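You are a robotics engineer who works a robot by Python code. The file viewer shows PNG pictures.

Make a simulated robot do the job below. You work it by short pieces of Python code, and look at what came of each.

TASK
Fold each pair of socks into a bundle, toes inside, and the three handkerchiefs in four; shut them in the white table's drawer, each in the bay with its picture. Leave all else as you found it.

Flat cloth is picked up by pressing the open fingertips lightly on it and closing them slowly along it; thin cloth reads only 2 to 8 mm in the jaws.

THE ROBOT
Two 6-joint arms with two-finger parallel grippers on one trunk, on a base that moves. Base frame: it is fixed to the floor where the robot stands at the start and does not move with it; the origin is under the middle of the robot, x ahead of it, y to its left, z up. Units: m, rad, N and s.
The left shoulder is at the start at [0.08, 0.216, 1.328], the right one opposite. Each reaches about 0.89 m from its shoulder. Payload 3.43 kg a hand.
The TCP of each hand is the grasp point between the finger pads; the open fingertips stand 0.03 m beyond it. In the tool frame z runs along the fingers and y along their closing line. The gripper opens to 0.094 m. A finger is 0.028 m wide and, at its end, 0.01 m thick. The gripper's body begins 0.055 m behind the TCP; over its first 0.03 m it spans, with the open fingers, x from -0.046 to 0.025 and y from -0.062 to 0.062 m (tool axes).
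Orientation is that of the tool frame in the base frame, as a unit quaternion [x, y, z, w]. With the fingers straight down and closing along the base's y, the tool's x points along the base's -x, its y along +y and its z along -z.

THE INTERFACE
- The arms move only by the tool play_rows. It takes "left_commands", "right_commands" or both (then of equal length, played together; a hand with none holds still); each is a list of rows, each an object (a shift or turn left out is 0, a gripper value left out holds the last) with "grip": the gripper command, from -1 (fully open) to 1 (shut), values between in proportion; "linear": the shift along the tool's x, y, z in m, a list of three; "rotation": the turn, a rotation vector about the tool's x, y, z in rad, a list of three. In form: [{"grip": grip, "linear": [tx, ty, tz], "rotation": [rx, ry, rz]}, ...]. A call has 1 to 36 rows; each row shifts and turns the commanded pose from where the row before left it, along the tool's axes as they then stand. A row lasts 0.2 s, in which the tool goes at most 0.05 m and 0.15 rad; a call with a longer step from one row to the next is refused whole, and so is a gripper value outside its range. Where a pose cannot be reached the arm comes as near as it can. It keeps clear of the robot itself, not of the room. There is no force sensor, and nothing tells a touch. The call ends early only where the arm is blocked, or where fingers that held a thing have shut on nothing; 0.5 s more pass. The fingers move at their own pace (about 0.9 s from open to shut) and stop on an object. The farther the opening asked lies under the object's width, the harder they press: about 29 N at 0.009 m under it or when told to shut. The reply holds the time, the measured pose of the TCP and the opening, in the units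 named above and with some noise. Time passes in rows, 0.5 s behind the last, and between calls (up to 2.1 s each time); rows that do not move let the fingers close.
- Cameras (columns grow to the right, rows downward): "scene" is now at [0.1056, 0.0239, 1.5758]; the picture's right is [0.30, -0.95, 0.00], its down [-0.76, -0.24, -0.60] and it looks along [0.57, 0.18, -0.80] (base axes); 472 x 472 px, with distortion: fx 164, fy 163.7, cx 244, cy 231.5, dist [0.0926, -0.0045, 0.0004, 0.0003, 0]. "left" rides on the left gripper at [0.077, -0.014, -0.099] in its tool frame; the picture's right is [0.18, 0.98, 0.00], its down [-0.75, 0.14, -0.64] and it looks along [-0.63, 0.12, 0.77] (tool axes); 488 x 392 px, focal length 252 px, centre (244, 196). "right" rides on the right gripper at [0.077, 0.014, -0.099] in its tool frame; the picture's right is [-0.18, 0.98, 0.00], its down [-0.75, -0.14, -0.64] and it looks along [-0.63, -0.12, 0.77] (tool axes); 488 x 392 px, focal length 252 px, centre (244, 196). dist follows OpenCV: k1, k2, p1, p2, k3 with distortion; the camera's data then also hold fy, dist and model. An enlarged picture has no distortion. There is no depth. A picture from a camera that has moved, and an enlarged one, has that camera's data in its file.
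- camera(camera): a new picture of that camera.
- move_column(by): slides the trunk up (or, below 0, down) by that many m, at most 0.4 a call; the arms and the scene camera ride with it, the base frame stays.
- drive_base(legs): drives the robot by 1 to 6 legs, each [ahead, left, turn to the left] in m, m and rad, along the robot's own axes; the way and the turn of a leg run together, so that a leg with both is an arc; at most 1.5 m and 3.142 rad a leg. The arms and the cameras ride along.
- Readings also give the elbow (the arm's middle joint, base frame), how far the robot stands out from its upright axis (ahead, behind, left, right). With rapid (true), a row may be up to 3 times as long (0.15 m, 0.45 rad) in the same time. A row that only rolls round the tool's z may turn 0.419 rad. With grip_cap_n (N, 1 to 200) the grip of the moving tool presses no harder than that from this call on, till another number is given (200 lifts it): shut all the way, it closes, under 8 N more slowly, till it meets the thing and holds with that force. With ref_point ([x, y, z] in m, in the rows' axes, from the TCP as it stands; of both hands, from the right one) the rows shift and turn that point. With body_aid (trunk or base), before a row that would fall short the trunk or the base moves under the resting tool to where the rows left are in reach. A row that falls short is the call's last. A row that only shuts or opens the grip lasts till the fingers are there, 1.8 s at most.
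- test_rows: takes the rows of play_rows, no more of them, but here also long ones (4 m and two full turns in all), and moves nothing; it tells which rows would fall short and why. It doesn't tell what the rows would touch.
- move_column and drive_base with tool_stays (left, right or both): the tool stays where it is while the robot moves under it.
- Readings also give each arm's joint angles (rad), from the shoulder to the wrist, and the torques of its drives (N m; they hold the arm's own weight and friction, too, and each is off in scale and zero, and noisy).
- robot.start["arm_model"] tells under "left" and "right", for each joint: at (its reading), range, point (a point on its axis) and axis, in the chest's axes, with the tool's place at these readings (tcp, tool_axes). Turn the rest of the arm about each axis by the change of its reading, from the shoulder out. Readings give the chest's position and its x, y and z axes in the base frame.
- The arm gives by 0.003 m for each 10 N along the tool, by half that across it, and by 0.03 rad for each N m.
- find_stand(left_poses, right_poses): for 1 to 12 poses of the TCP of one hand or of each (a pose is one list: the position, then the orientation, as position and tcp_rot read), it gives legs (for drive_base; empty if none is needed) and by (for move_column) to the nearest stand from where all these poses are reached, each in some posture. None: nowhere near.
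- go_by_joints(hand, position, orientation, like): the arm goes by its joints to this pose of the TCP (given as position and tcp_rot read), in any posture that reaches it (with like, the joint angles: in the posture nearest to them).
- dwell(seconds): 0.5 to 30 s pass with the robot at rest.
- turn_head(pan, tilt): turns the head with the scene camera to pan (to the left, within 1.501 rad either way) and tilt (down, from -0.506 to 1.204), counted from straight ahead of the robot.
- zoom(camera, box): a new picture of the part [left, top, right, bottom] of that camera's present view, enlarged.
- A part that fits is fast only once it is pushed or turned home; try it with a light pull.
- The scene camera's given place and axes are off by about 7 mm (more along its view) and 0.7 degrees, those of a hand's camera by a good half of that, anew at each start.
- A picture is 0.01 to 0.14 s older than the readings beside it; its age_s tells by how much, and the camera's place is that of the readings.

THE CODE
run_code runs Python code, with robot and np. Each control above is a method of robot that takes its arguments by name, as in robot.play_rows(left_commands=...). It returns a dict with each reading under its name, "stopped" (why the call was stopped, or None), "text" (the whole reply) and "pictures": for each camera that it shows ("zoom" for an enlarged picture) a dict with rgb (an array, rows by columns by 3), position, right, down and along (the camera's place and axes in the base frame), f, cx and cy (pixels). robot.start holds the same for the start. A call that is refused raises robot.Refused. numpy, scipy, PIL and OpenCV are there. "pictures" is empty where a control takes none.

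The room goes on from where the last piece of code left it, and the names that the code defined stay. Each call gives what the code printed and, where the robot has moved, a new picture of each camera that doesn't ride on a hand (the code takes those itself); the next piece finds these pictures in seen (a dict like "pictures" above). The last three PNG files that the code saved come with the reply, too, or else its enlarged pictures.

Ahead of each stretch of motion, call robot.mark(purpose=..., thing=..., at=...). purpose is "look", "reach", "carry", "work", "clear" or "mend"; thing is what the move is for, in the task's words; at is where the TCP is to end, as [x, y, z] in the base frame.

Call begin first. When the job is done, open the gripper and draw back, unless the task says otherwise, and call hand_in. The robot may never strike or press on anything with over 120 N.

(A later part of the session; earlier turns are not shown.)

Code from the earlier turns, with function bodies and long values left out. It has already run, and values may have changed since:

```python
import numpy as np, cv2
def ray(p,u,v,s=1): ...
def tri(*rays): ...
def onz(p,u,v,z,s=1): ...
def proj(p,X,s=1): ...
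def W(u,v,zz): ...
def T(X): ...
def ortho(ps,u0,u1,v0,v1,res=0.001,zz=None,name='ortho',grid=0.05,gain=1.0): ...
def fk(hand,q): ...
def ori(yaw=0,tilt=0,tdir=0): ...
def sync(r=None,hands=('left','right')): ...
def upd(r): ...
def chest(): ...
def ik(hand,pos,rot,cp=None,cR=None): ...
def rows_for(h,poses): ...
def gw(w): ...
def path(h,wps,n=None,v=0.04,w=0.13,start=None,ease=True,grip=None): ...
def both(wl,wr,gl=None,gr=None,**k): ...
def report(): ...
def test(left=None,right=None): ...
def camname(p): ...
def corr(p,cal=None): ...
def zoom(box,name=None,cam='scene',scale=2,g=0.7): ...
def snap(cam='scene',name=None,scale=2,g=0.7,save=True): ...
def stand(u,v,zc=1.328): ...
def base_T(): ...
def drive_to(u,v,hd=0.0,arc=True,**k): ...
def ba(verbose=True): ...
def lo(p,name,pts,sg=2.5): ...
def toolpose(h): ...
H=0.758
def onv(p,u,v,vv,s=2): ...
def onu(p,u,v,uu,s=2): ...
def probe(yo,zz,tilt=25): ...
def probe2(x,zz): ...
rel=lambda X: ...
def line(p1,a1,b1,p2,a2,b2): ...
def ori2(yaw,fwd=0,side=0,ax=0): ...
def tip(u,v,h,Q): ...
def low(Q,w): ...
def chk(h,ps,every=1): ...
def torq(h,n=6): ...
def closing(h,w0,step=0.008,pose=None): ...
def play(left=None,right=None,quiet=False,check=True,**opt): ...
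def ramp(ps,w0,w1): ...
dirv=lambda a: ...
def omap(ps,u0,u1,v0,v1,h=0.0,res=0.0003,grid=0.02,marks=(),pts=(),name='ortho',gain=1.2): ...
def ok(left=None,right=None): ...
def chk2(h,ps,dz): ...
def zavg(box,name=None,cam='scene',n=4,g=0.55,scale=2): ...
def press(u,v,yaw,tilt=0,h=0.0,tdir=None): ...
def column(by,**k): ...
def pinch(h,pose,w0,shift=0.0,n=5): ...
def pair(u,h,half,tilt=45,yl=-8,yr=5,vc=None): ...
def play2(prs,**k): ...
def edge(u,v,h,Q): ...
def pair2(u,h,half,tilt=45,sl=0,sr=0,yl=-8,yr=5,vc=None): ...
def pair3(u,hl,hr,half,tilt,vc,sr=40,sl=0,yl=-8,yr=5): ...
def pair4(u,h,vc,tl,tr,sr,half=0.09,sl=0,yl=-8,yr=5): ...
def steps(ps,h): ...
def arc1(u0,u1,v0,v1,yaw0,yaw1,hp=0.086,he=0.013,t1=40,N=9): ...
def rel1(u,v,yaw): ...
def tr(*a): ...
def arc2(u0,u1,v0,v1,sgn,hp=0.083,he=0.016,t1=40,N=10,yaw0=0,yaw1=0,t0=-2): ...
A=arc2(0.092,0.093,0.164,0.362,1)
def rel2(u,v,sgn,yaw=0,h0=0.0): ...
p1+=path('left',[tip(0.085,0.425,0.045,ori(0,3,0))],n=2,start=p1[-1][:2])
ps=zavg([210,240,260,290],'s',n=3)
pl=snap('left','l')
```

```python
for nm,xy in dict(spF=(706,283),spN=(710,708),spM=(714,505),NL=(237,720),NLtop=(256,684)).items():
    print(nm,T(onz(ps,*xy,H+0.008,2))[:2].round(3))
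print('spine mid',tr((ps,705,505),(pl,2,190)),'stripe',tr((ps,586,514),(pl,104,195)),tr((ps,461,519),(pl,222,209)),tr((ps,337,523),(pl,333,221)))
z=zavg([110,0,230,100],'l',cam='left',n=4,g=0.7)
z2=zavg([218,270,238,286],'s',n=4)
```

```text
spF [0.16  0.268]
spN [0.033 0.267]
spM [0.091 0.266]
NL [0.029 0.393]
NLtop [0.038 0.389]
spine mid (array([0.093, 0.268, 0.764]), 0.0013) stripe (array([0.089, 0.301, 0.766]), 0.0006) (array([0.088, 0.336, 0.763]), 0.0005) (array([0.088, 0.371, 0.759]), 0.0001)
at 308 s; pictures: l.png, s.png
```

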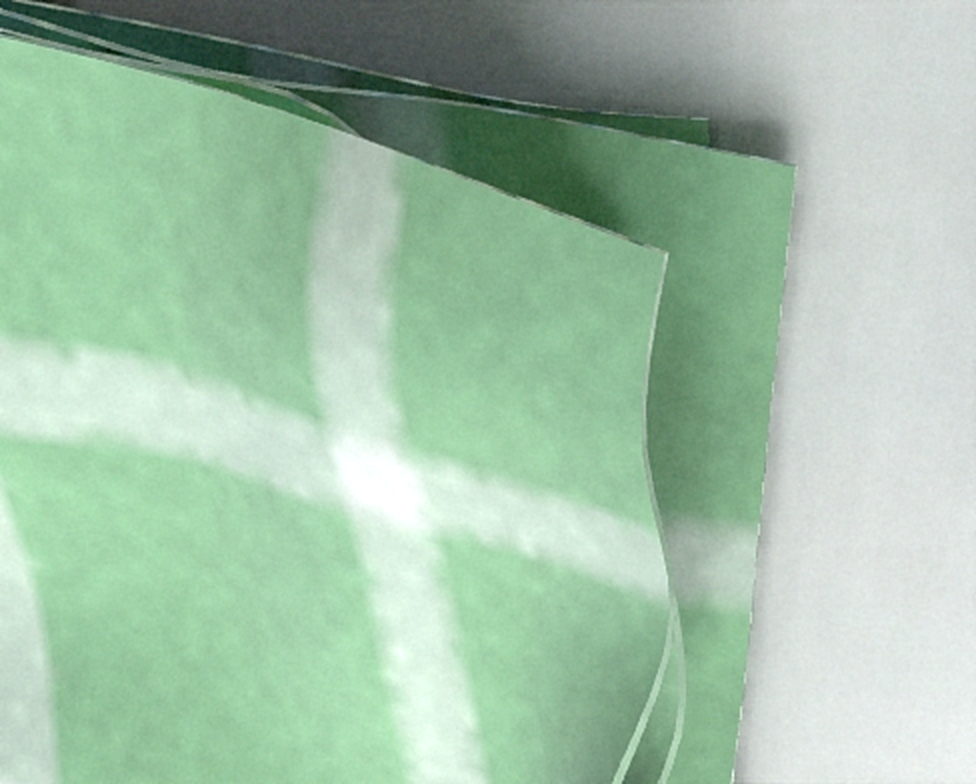

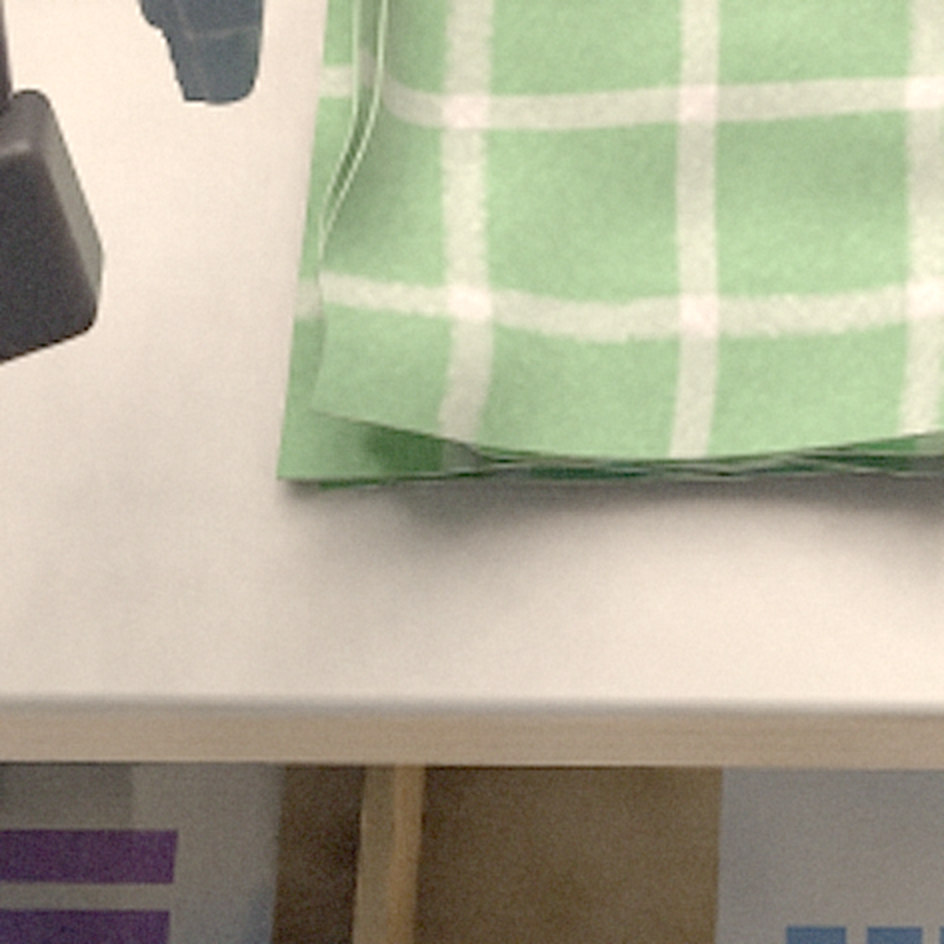

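```python
sync()
Q=ori(0,3,90)
PR=tip(0.094,0.281,0.002,Q)
pr1=path('right',[tip(0.085,0.17,0.07,ori(0,3,90)),tip(0.094,0.27,0.045,Q),tip(0.094,0.281,0.02,Q),tip(0.094,0.281,0.008,Q)],v=0.035,grip=gw(0.036))+[[*PR,None]]
pl1=path('left',[tip(0.13,0.50,0.12,ori(0,22,0)),tip(0.22,0.53,0.2,ori(0,45,0))],n=11,grip=gw(0.036))
pr2=pinch('right',PR,0.036,shift=0.0,n=4)
print(len(pr1),steps(pl1,'left'),ok(pl1,pr1+pr2))
robot.mark(purpose='reach',thing='green handkerchief',at=[float(x) for x in PR[0]])
play(pl1,pr1+pr2)
ps=zavg([205,230,290,300],'s',n=2); pr=snap('right','r')
```

```text
11 (np.float64(0.02573932937018298), 0.07609349045385656) (True, 'every row is in reach')
left T [0.1985 0.5311 0.9789] err mm [-0.3  1.1 -0.3] rot 0.007 w 0.037 q [0.058, 0.124, 0.0, 2.058, 0.049, -1.4, -0.049] tq [-0.79, 11.26, -0.12, 6.79, 0.0, 0.7, 0.06]
right T [0.0947 0.2795 0.7919] err mm [0.7 0.1 1.9] rot 0.010 w 0.0096 q [-0.442, 0.243, 0.0, 1.482, 0.044, -1.695, 0.456] tq [-0.76, 8.77, -0.07, 4.14, 0.04, 0.15, 0.06]
t 314.5 chest [-0.3873  0.2936  1.3277] hd 0.004 stopped None
at 314 s; pictures: scene, s.png, r.png
```

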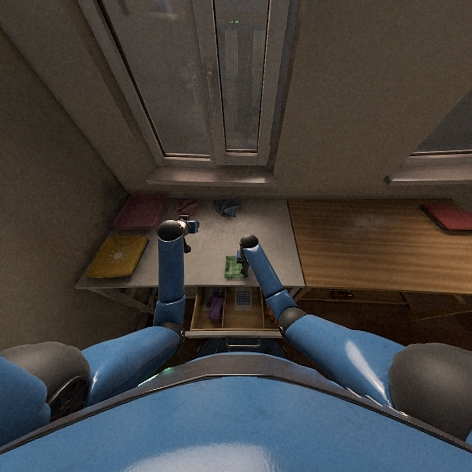

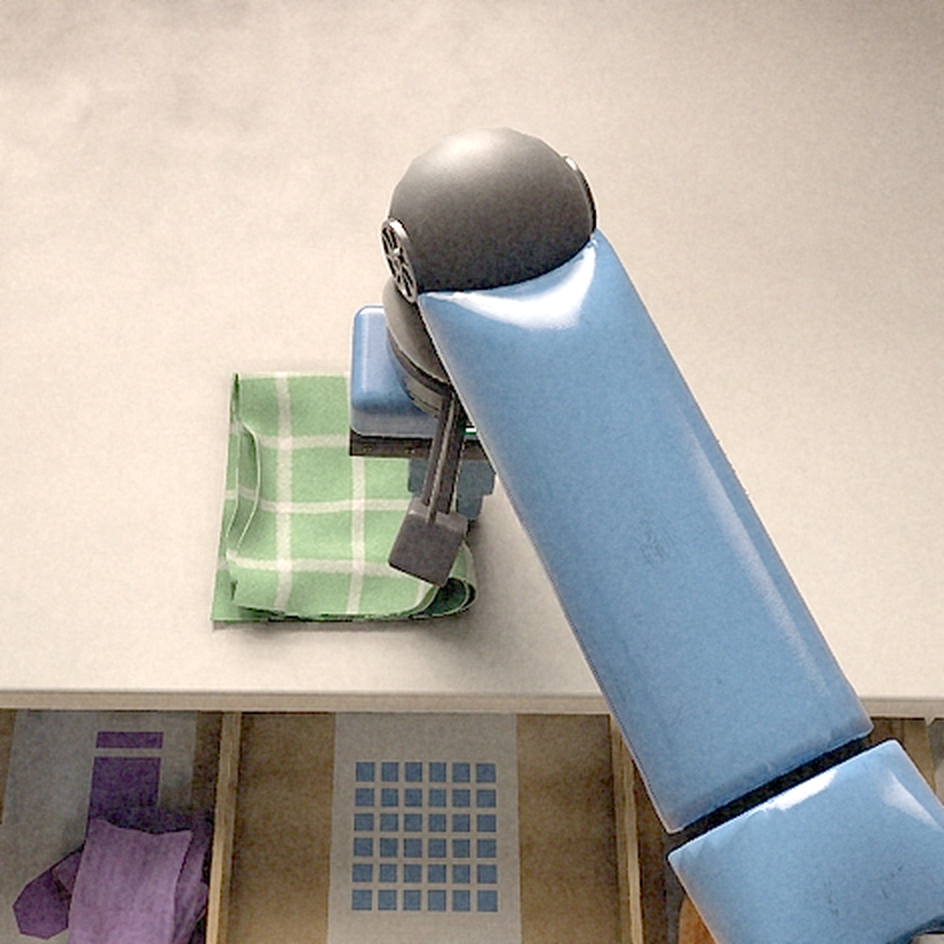

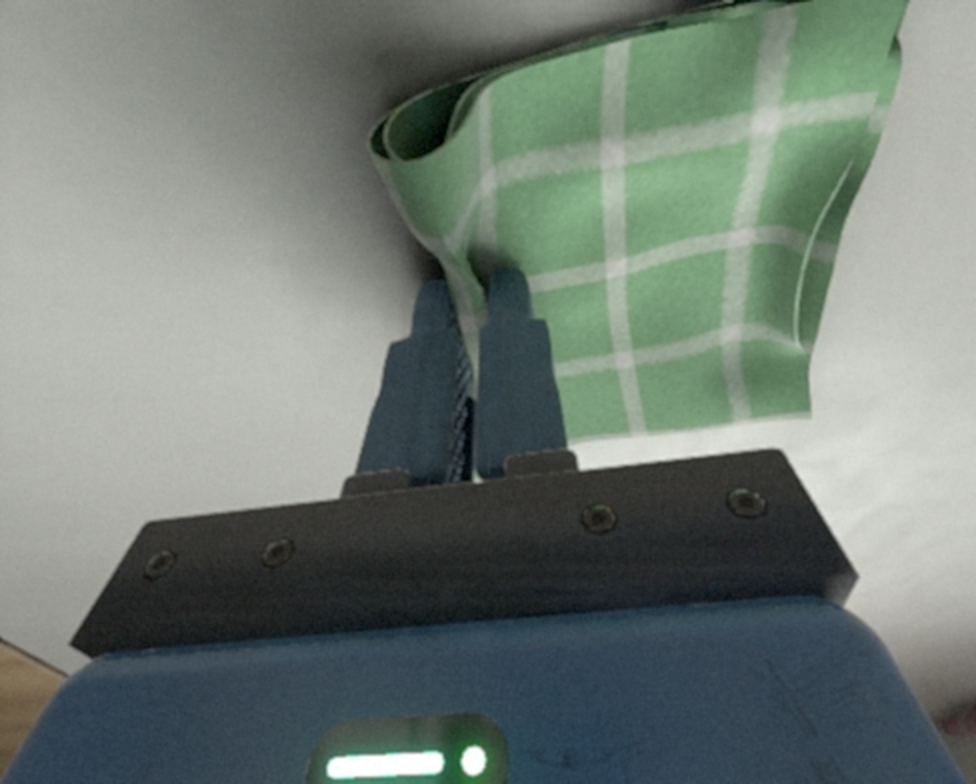

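```python
for fwd,side in ((10,30),(15,30),(15,40),(20,20)):
    print(fwd,side); chk('right',[tip(0.07,0.29,0.08,ori2(0,fwd*0.6,side*0.8)),tip(0.0,0.29,0.095,ori2(0,fwd,side)),tip(-0.075,0.29,0.08,ori2(0,fwd,side)),tip(-0.085,0.29,0.01,ori2(0,fwd*0.3,side))])
chk('right',[tip(-0.085,0.25,-0.1,ori2(0,0,18)),tip(-0.085,0.21,-0.1,ori2(0,0,3))])
```

```text
10 30
0 [0.067 0.278 0.865] [-0.32  0.07  1.88 -0.36 -1.7  -0.43] 0.462 el [-0.25  0.1   0.97]
1 [-0.005  0.275  0.879] [-0.34 -0.17  2.14 -0.42 -1.6  -0.48] 0.394 el [-0.33  0.07  0.96]
2 [-0.08   0.275  0.864] [-0.46 -0.38  2.26 -0.37 -1.47 -0.55] 0.359 el [-0.4   0.03  0.98]
3 [-0.087  0.275  0.794] [-0.42 -0.35  2.03 -0.45 -1.41 -0.42] 0.424 el [-0.39  0.04  0.97]
15 30
0 [0.065 0.278 0.865] [-0.33  0.04  1.91 -0.34 -1.65 -0.44] 0.454 el [-0.26  0.09  0.97]
1 [-0.008  0.276  0.878] [-0.38 -0.22  2.17 -0.36 -1.49 -0.51] 0.384 el [-0.35  0.06  0.97]
2 [-0.083  0.276  0.863] [-0.52 -0.43  2.28 -0.3  -1.35 -0.6 ] 0.353 el [-0.41  0.02  0.98]
3 [-0.087  0.275  0.794] [-0.43 -0.37  2.04 -0.44 -1.37 -0.43] 0.421 el [-0.39  0.04  0.98]
15 40
0 [0.065 0.274 0.863] [-0.25  0.    1.9  -0.49 -1.58 -0.39] 0.457 el [-0.27  0.09  0.97]
1 [-0.008  0.271  0.875] [-0.26 -0.27  2.14 -0.57 -1.4  -0.39] 0.394 el [-0.36  0.06  0.97]
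2 [-0.083  0.271  0.86 ] [-0.36 -0.49  2.24 -0.54 -1.24 -0.42] 0.365 el [-0.43  0.03  0.99]
3 [-0.087  0.271  0.791] [-0.29 -0.4   1.98 -0.66 -1.32 -0.24] 0.435 el [-0.41  0.05  0.98]
20 20
0 [0.064 0.282 0.866] [-0.42  0.04  1.93 -0.16 -1.67 -0.5 ] 0.449 el [-0.26  0.1   0.97]
1 [-0.01   0.28   0.879] [-0.54 -0.22  2.2  -0.1  -1.51 -0.62] 0.375 el [-0.34  0.06  0.97]
2 [-0.085  0.28   0.864] [-0.73 -0.41  2.3  -0.01 -1.4  -0.8 ] 0.348 el [-0.39  0.    0.98]
3 [-0.088  0.28   0.796] [-0.59 -0.33  2.06 -0.23 -1.45 -0.61] 0.414 el [-0.38  0.03  0.97]
0 [-0.085  0.241  0.687] [-0.42 -0.28  1.69 -0.3  -1.29 -0.35] 0.508 el [-0.37  0.05  0.97]
1 [-0.085  0.208  0.688] [-0.49 -0.27  1.71 -0.05 -1.42 -0.49] 0.502 el [-0.36  0.05  0.97]
at 314 s; pictures: none, as the robot has not moved
```

```python
wp=[tip(0.09,0.285,0.04,ori2(0,1,14)),tip(0.065,0.29,0.085,ori2(0,5,26)),tip(0.0,0.29,0.10,ori2(0,5,30)),tip(-0.07,0.288,0.085,ori2(0,2,30)),tip(-0.085,0.285,0.03,ori2(0,0,30))]
p1=path('right',wp,v=0.025)
print(len(p1),ok(None,p1))
robot.mark(purpose='carry',thing='green handkerchief',at=[float(x) for x in wp[-1][0]])
play(None,p1)
ps=zavg([205,260,290,340],'s',n=2); pr=snap('right','r')
```

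```text
13 (True, 'every row is in reach')
left T [0.1988 0.531  0.979 ] err mm [-0.   1.  -0.2] rot 0.007 w 0.037 q [0.058, 0.124, 0.0, 2.058, 0.049, -1.4, -0.049] tq [-0.83, 11.01, -0.13, 6.66, 0.0, 0.8, 0.06]
right T [-0.0849  0.2709  0.8127] err mm [ 0.1  0.9 -1.3] rot 0.012 w 0.009 q [-0.384, -0.33, 0.0, 2.07, 0.48, -1.52, 0.419] tq [-0.04, 1.09, -0.17, 5.94, 0.51, 0.35, 0.07]
t 317.4 chest [-0.387   0.2937  1.3278] hd 0.004 stopped None
at 318 s; pictures: scene, s.png, r.png
```

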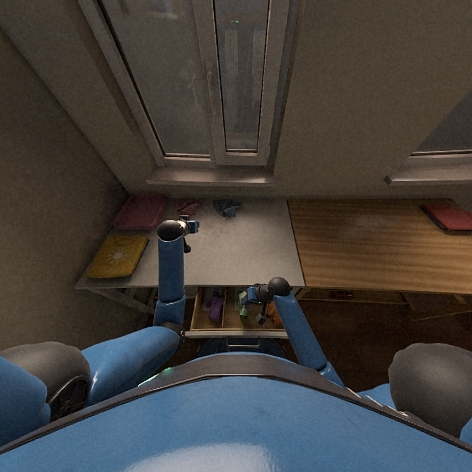

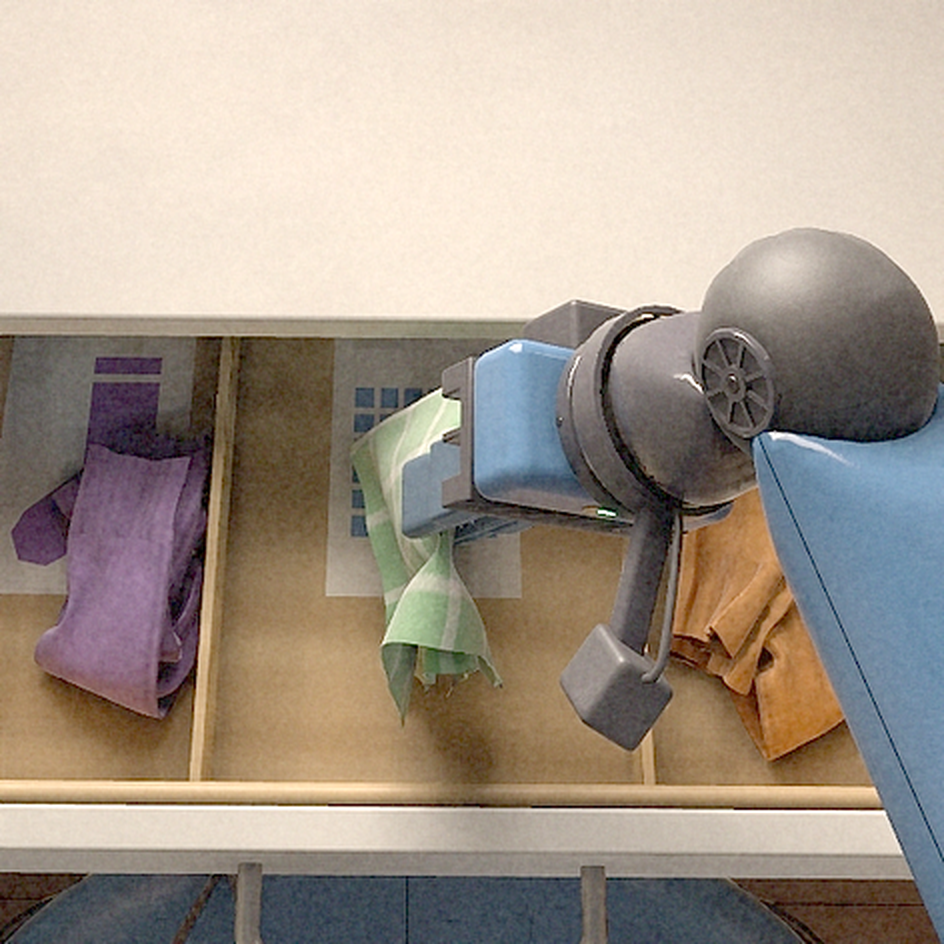

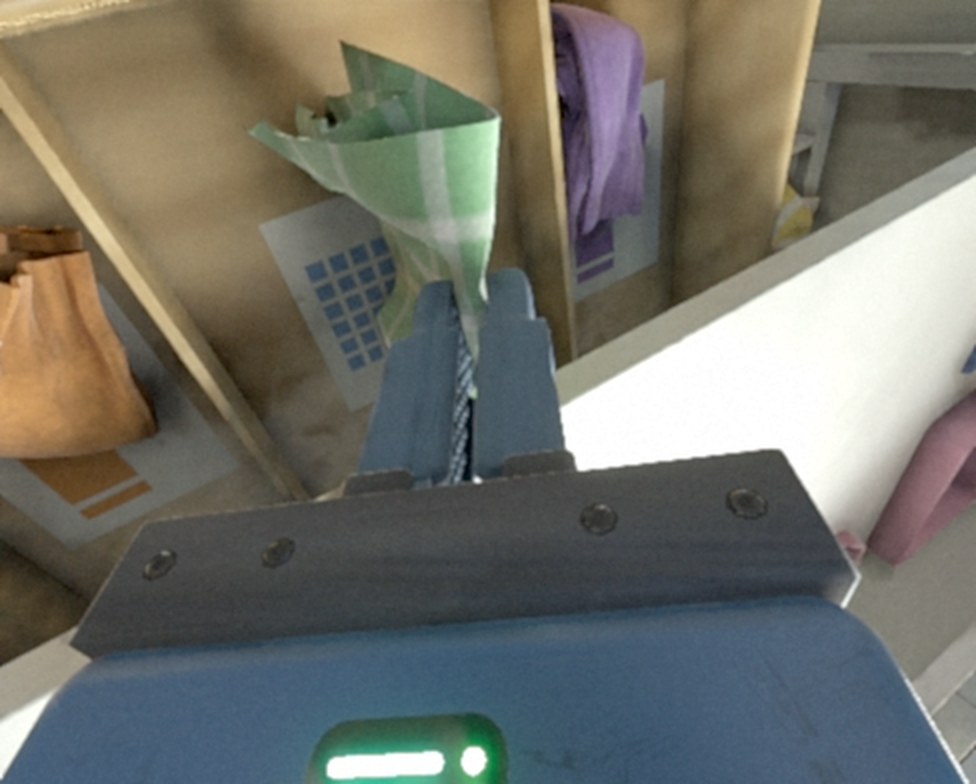

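```python
ps2=zavg([228,288,262,330],'s',n=4); pr2=zavg([110,0,270,130],'r',cam='right',n=3,g=0.8)
```

```text
at 319 s; pictures: s.png, r.png
```

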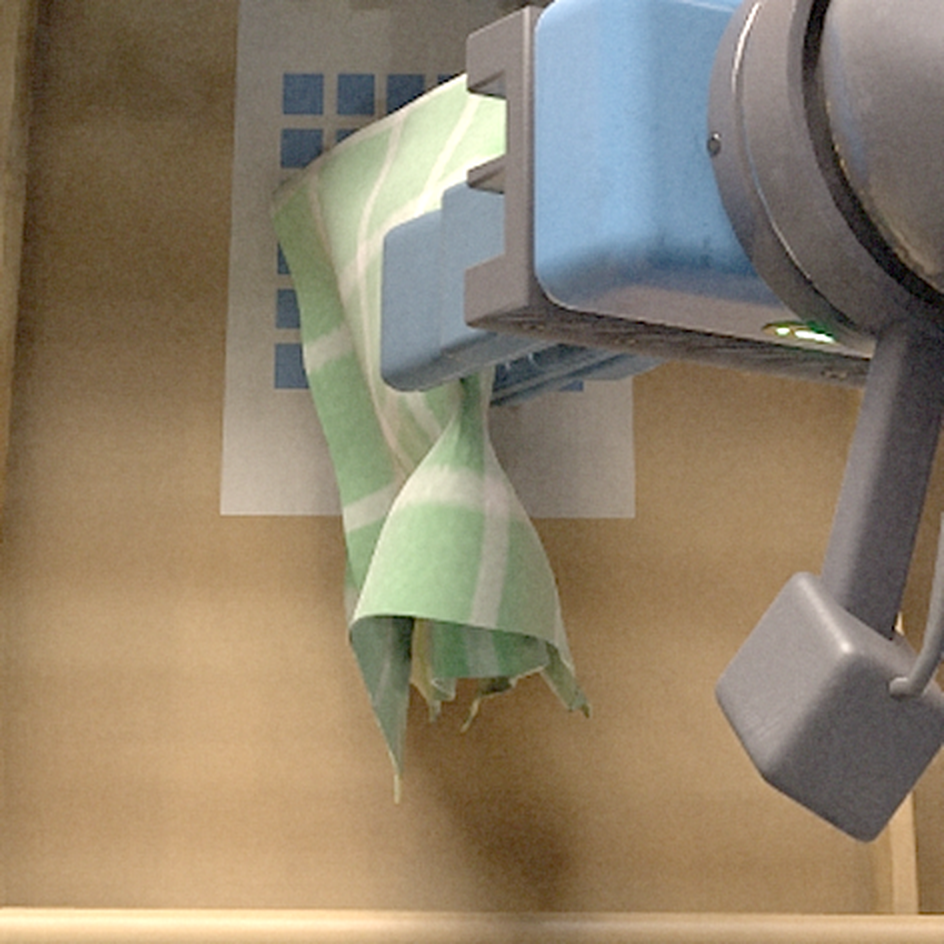

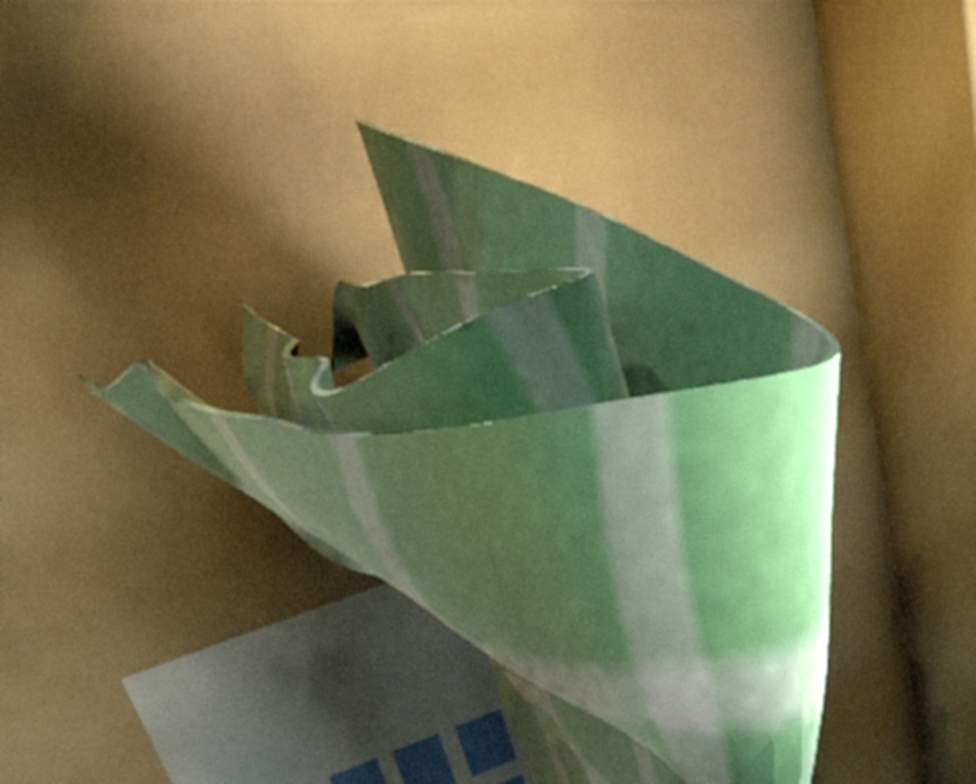

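```python
print('top',tr((ps2,397,803),(pr2,357,121)))
print('2nd',tr((ps2,465,731),(pr2,243,306)))
print('3rd',tr((ps2,433,720),(pr2,340,283)))
print('bot',tr((ps2,588,716),(pr2,80,376)))
print('bulge',tr((ps2,350,630),(pr2,839,355)))
for hh in (-0.05,-0.07): print('far',T(onz(ps2,275,205,H+hh,2)).round(3))
```

```text
top (array([-0.154,  0.294,  0.696]), 0.0007)
2nd (array([-0.136,  0.28 ,  0.664]), 0.0008)
3rd (array([-0.139,  0.287,  0.693]), 0.0005)
bot (array([-0.136,  0.256,  0.679]), 0.0006)
bulge (array([-0.137,  0.303,  0.786]), 0.002)
far [-0.044  0.322  0.708]
far [-0.039  0.322  0.688]
at 319 s; pictures: none, as the robot has not moved
```

```python
def dp(v,h,yaw,side,u=-0.083): return tip(u,v,h,ori(yaw,side,90+yaw))
wp=[dp(0.32,0.03,-11,30),dp(0.347,0.017,-20,30),dp(0.345,0.0,-20,30),dp(0.318,-0.008,-16,30),dp(0.29,-0.022,-10,29),dp(0.268,-0.043,-6,27)]
p1=path('right',wp,v=0.014)
print(len(p1),ok(None,p1))
robot.mark(purpose='carry',thing='green handkerchief',at=[float(x) for x in dp(0.226,-0.097,0,15)[0]])
play(None,p1)
ps=zavg([220,285,275,335],'s',n=2); pr=snap('right','r')
```

```text
14 (True, 'every row is in reach')
left T [0.1988 0.5311 0.9789] err mm [ 0.   1.1 -0.3] rot 0.007 w 0.037 q [0.058, 0.124, 0.0, 2.058, 0.049, -1.4, -0.049] tq [-0.83, 11.12, -0.08, 6.64, -0.01, 0.78, 0.04]
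right T [-0.0839  0.2555  0.7412] err mm [ 0.6  1.1 -0.5] rot 0.008 w 0.0088 q [-0.379, -0.347, 0.0, 1.876, 0.422, -1.312, 0.428] tq [-0.22, 0.94, -0.37, 6.19, 0.41, 0.48, 0.06]
t 321.8 chest [-0.3869  0.2937  1.3277] hd 0.004 stopped None
at 322 s; pictures: scene, s.png, r.png
```

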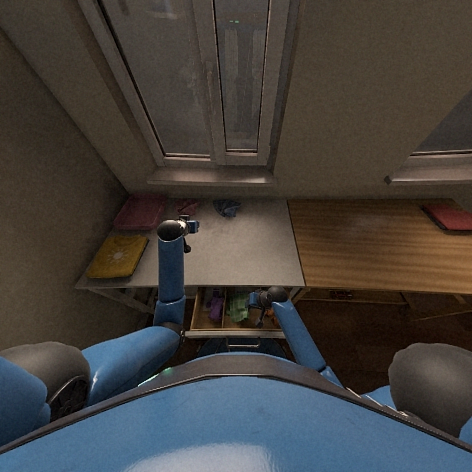

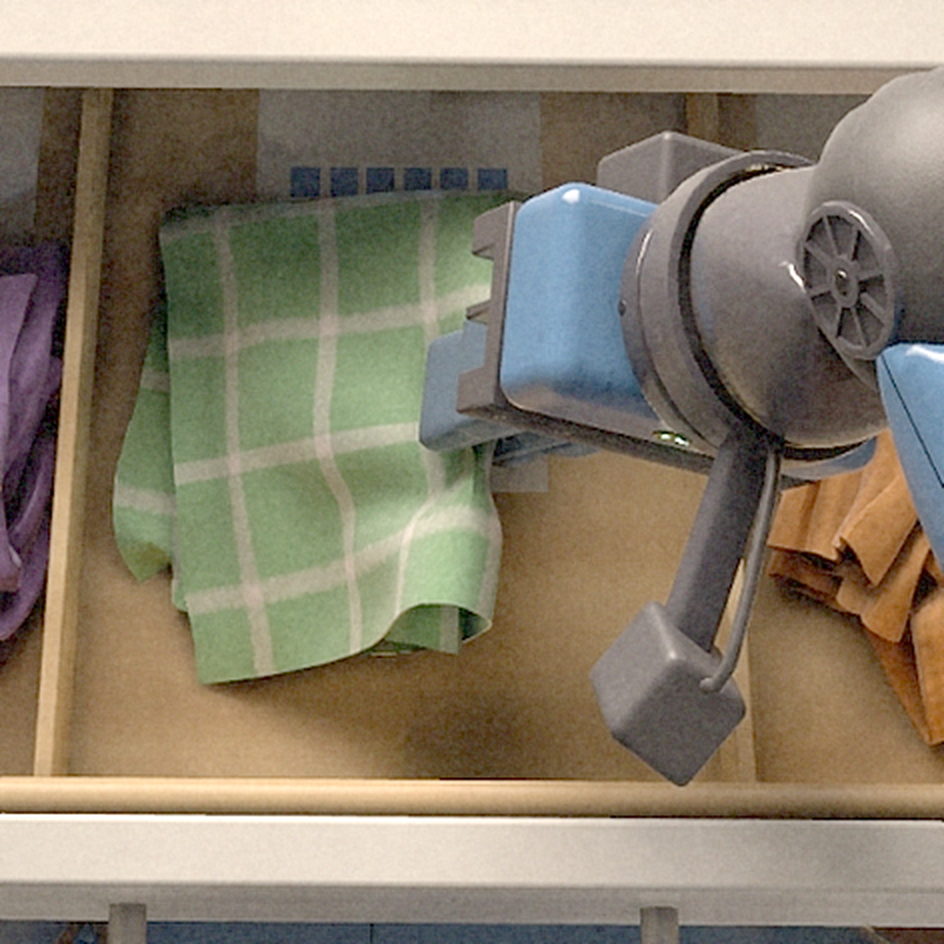

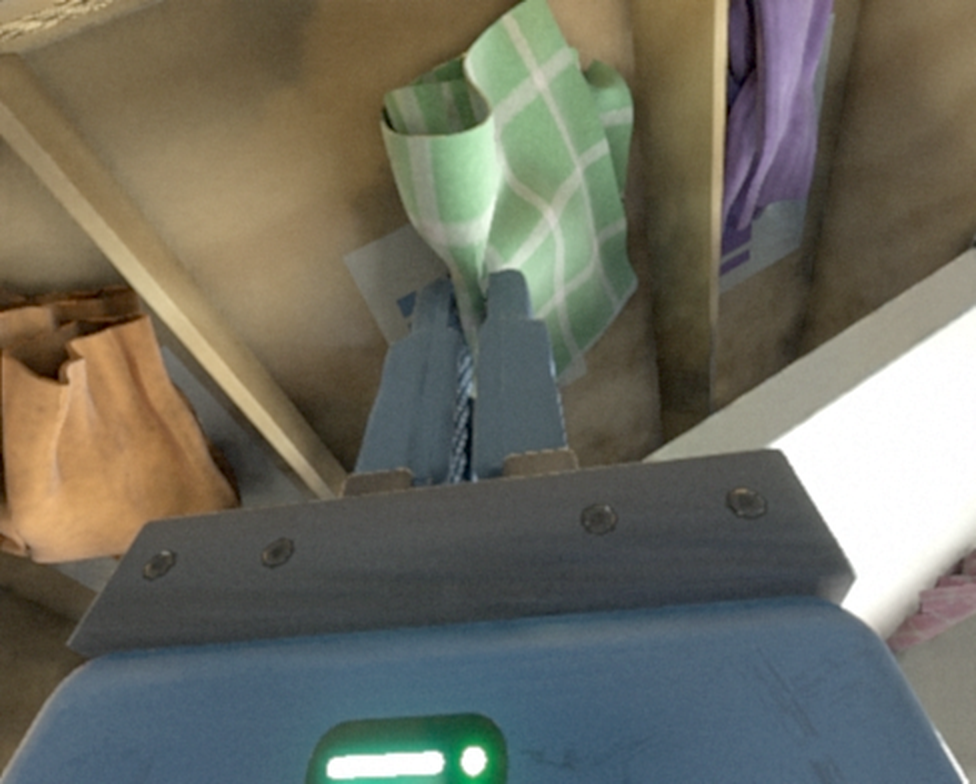

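```python
wp=[dp(0.253,-0.068,-3,24),dp(0.244,-0.088,0,20),dp(0.242,-0.096,0,18)]
p1=path('right',wp,v=0.014)
robot.mark(purpose='carry',thing='green handkerchief',at=[float(x) for x in wp[-1][0]])
play(None,p1)
ps=zavg([220,285,275,335],'s',n=3); pr=snap('right','r')
```

```text
left T [0.1988 0.5311 0.9789] err mm [ 0.   1.1 -0.3] rot 0.007 w 0.037 q [0.058, 0.124, 0.0, 2.058, 0.049, -1.4, -0.049] tq [-0.82, 11.08, -0.14, 6.6, -0.01, 0.78, 0.05]
right T [-0.0814  0.2333  0.6896] err mm [ 1.6  0.6 -0.9] rot 0.005 w 0.0088 q [-0.382, -0.284, 0.0, 1.702, 0.302, -1.304, 0.325] tq [0.16, 2.1, -0.1, 5.47, 0.25, 0.18, 0.08]
t 323.3 chest [-0.3869  0.2937  1.3277] hd 0.004 stopped None
at 323 s; pictures: scene, s.png, r.png
```

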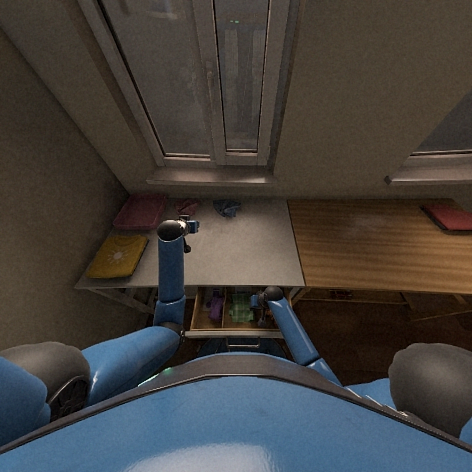

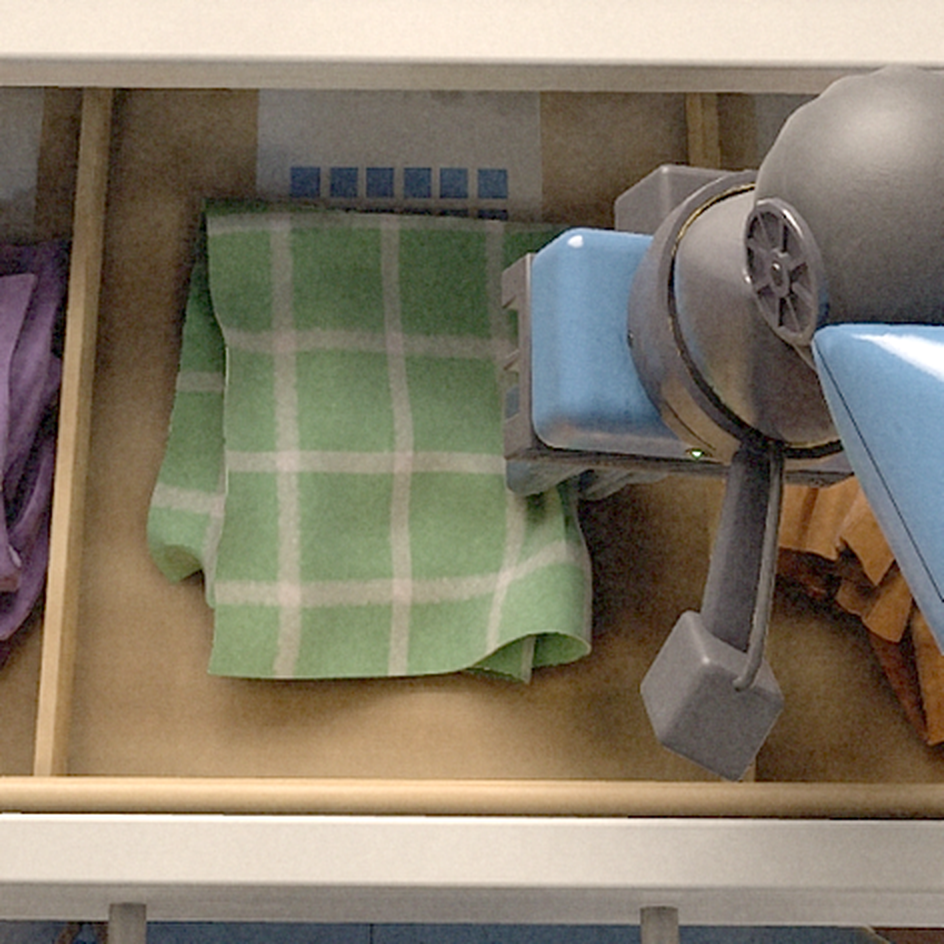

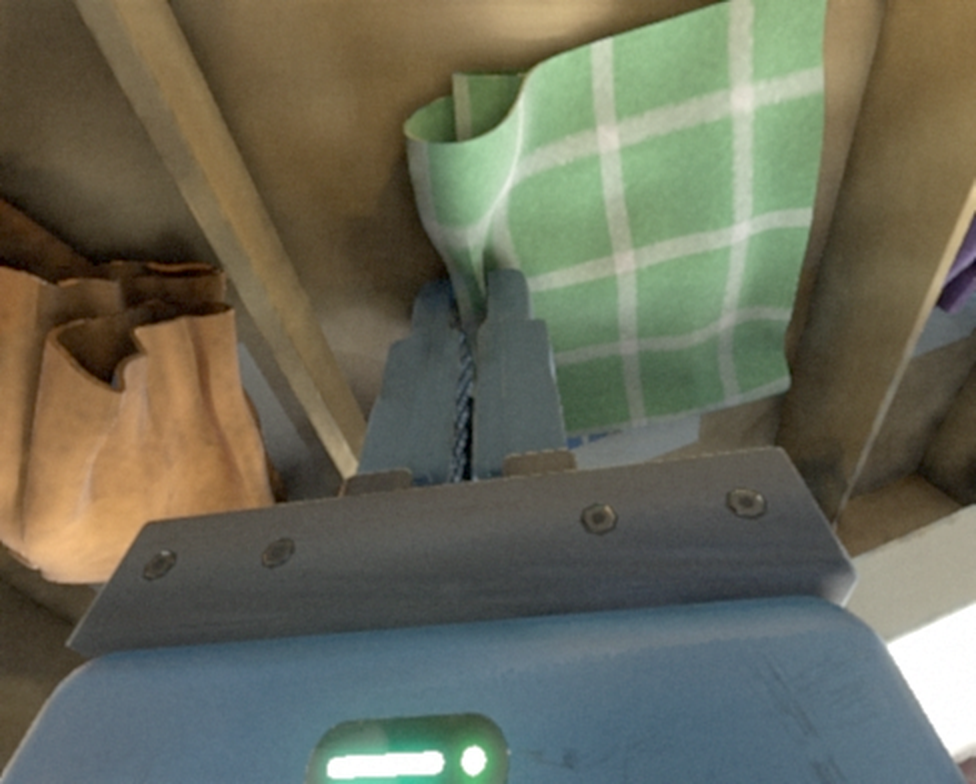

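```python
print('near s2',tr((ps,399,675),(pr,602,40)))
print('x s1/1',tr((ps,290,592),(pr,741,100)))
print('x s2/1',tr((ps,401,592),(pr,608,137)))
print('x s1/2',tr((ps,288,461),(pr,741,230)))
print('x s2/2',tr((ps,403,461),(pr,626,261)))
print('x s1/3',tr((ps,285,342),(pr,726,320)))
print('farleft',tr((ps,207,215),(pr,789,385)))
print('inner',tr((ps,528,682),(pr,455,75)))
print('loop',tr((ps,590,650),(pr,405,128)))
print('2nd corner',T(onz(ps,172,583,0.655,2)).round(3),T(onz(ps,148,530,0.655,2)).round(3))
ps2=zavg([224,305,244,325],'s',n=5); pr2=zavg([180,0,300,100],'r',cam='right',n=3,g=0.8)
```

```text
near s2 (array([-0.143,  0.287,  0.657]), 0.0002)
x s1/1 (array([-0.124,  0.319,  0.67 ]), 0.0001)
x s2/1 (array([-0.121,  0.287,  0.659]), 0.0004)
x s1/2 (array([-0.09 ,  0.32 ,  0.674]), 0.0)
x s2/2 (array([-0.089,  0.287,  0.668]), 0.0001)
x s1/3 (array([-0.057,  0.322,  0.671]), 0.0001)
farleft (array([-0.023,  0.347,  0.679]), 0.0005)
inner (array([-0.143,  0.251,  0.653]), 0.0005)
loop (array([-0.138,  0.234,  0.67 ]), 0.0)
2nd corner [-0.119  0.353  0.655] [-0.105  0.361  0.655]
at 323 s; pictures: s.png, r.png
```

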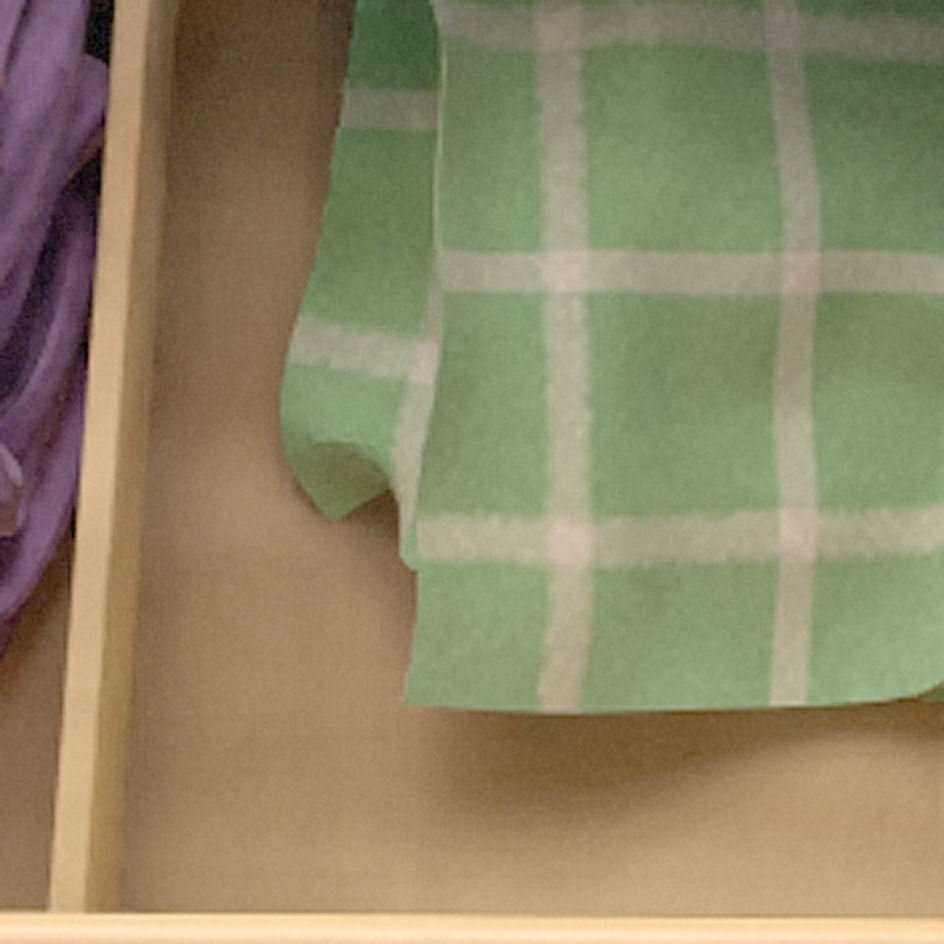

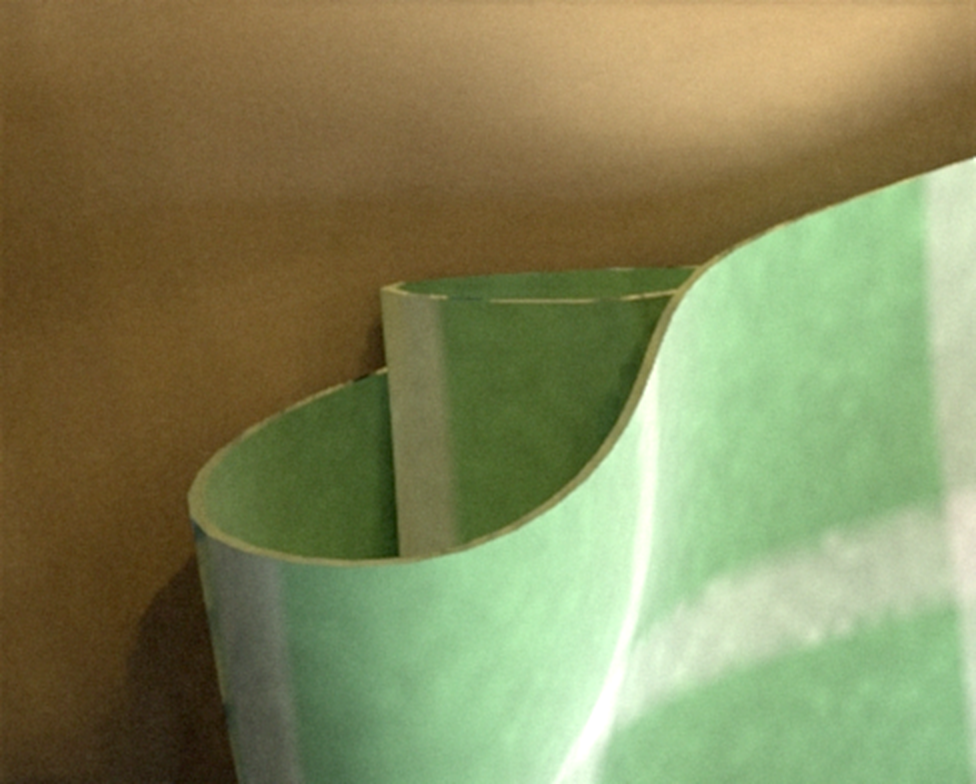

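```python
p1=[[*dp(0.242,-0.097,-4,12),None],[*dp(0.242,-0.098,-8,6),None],[*dp(0.242,-0.098,-9,2),None],[*dp(0.243,-0.098,-9,2),gw(0.024)],[*dp(0.244,-0.098,-7,2),None],[*dp(0.235,-0.0985,-4,2),None],[*dp(0.222,-0.0985,0,1),None],[*dp(0.221,-0.085,0,1),None]]
p1+=path('right',[dp(0.218,-0.04,0,6),dp(0.19,0.03,0,12)],start=p1[-1][:2],v=0.035)
print(steps(p1,'right'))
robot.mark(purpose='clear',thing='green handkerchief',at=[float(x) for x in p1[-1][0]])
play(None,p1)
ps=zavg([220,285,275,335],'s',n=3); pr=snap('right','r')
```

```text
(np.float64(0.030770742114217337), 0.12583978165866777)
left T [0.1987 0.5311 0.9789] err mm [-0.1  1.1 -0.3] rot 0.007 w 0.037 q [0.058, 0.124, 0.0, 2.058, 0.049, -1.4, -0.049] tq [-0.91, 11.34, -0.05, 6.75, -0.02, 0.72, 0.06]
right T [-0.0824  0.1848  0.8165] err mm [ 0.6  1.1 -0.8] rot 0.007 w 0.0238 q [-0.274, -0.339, 0.0, 2.161, 0.204, -1.756, 0.326] tq [-0.72, 0.45, -0.16, 6.0, 0.14, 0.06, 0.1]
t 326.3 chest [-0.387   0.2938  1.3277] hd 0.004 stopped None
at 326 s; pictures: scene, s.png, r.png
```

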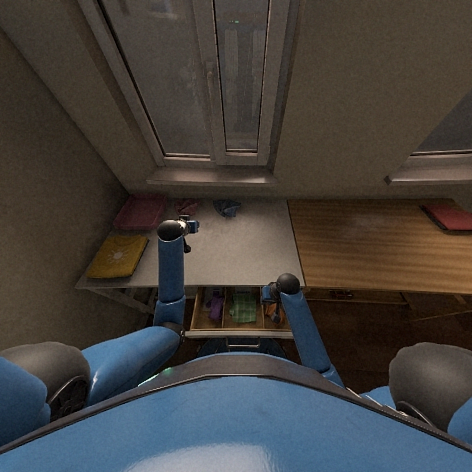

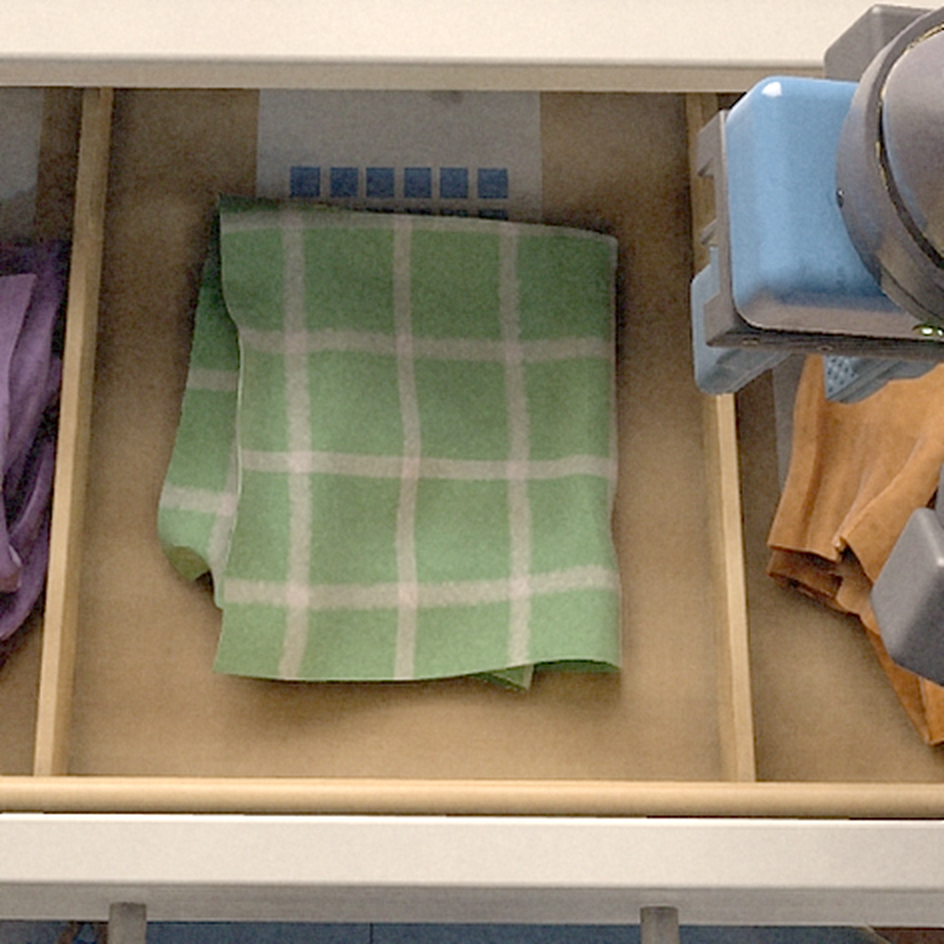

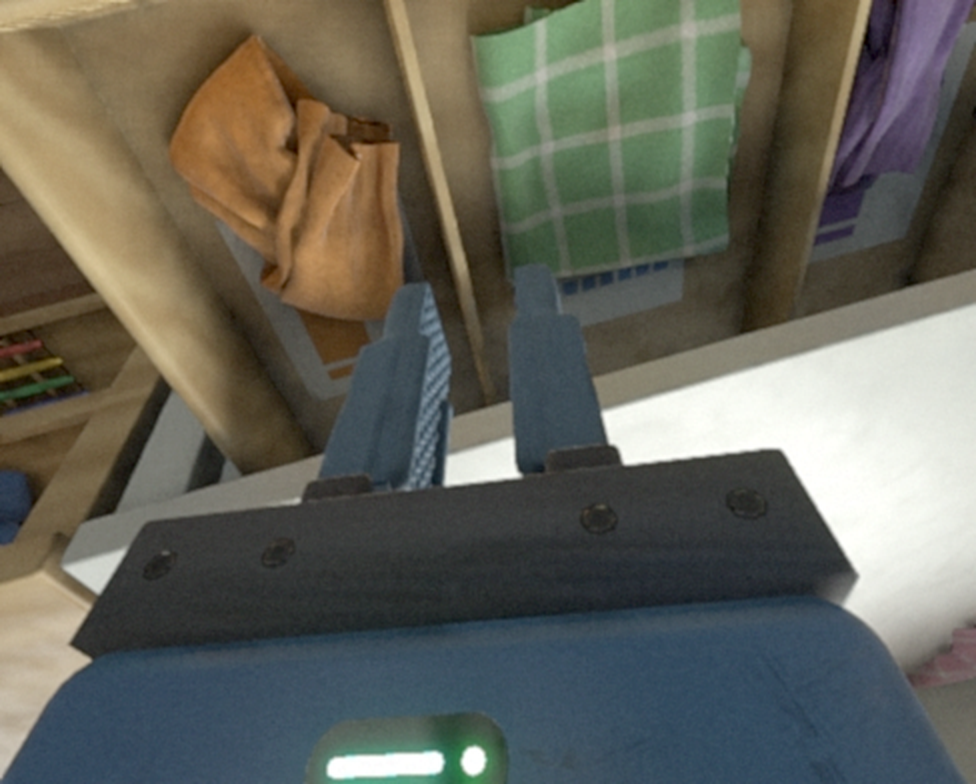

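```python
pr2=zavg([225,0,395,150],'r',cam='right',n=4,g=0.8)
for nm,a,b in [('s1/1',(298,593),(687,27)),('s2/1',(406,595),(610,46)),('s3/1',(520,590),(543,67)),('s1/2',(301,461),(688,120)),('s2/2',(410,467),(614,132)),('s3/2',(517,469),(547,147)),('s1/3',(296,342),(686,189)),('s2/3',(405,347),(619,201)),('s3/3',(513,350),(556,212)),('FL',(221,215),(727,247)),('NR',(621,667),(473,37)),('inner',(528,688),(525,8))]:
    print(nm,tr((ps,*a),(pr,*b)))
ps2=zavg([224,292,260,330],'s',n=6)
```

```text
s1/1 (array([-0.125,  0.316,  0.671]), 0.0008)
s2/1 (array([-0.124,  0.286,  0.66 ]), 0.0009)
s3/1 (array([-0.123,  0.253,  0.663]), 0.0009)
s1/2 (array([-0.09 ,  0.316,  0.676]), 0.0004)
s2/2 (array([-0.089,  0.285,  0.664]), 0.0)
s3/2 (array([-0.088,  0.253,  0.655]), 0.0001)
s1/3 (array([-0.057,  0.319,  0.675]), 0.0006)
s2/3 (array([-0.056,  0.286,  0.665]), 0.0005)
s3/3 (array([-0.055,  0.254,  0.657]), 0.0002)
FL (array([-0.022,  0.342,  0.681]), 0.0013)
NR (array([-0.14 ,  0.225,  0.66 ]), 0.0003)
inner (array([-0.145,  0.251,  0.652]), 0.0)
at 326 s; pictures: r.png, s.png
```

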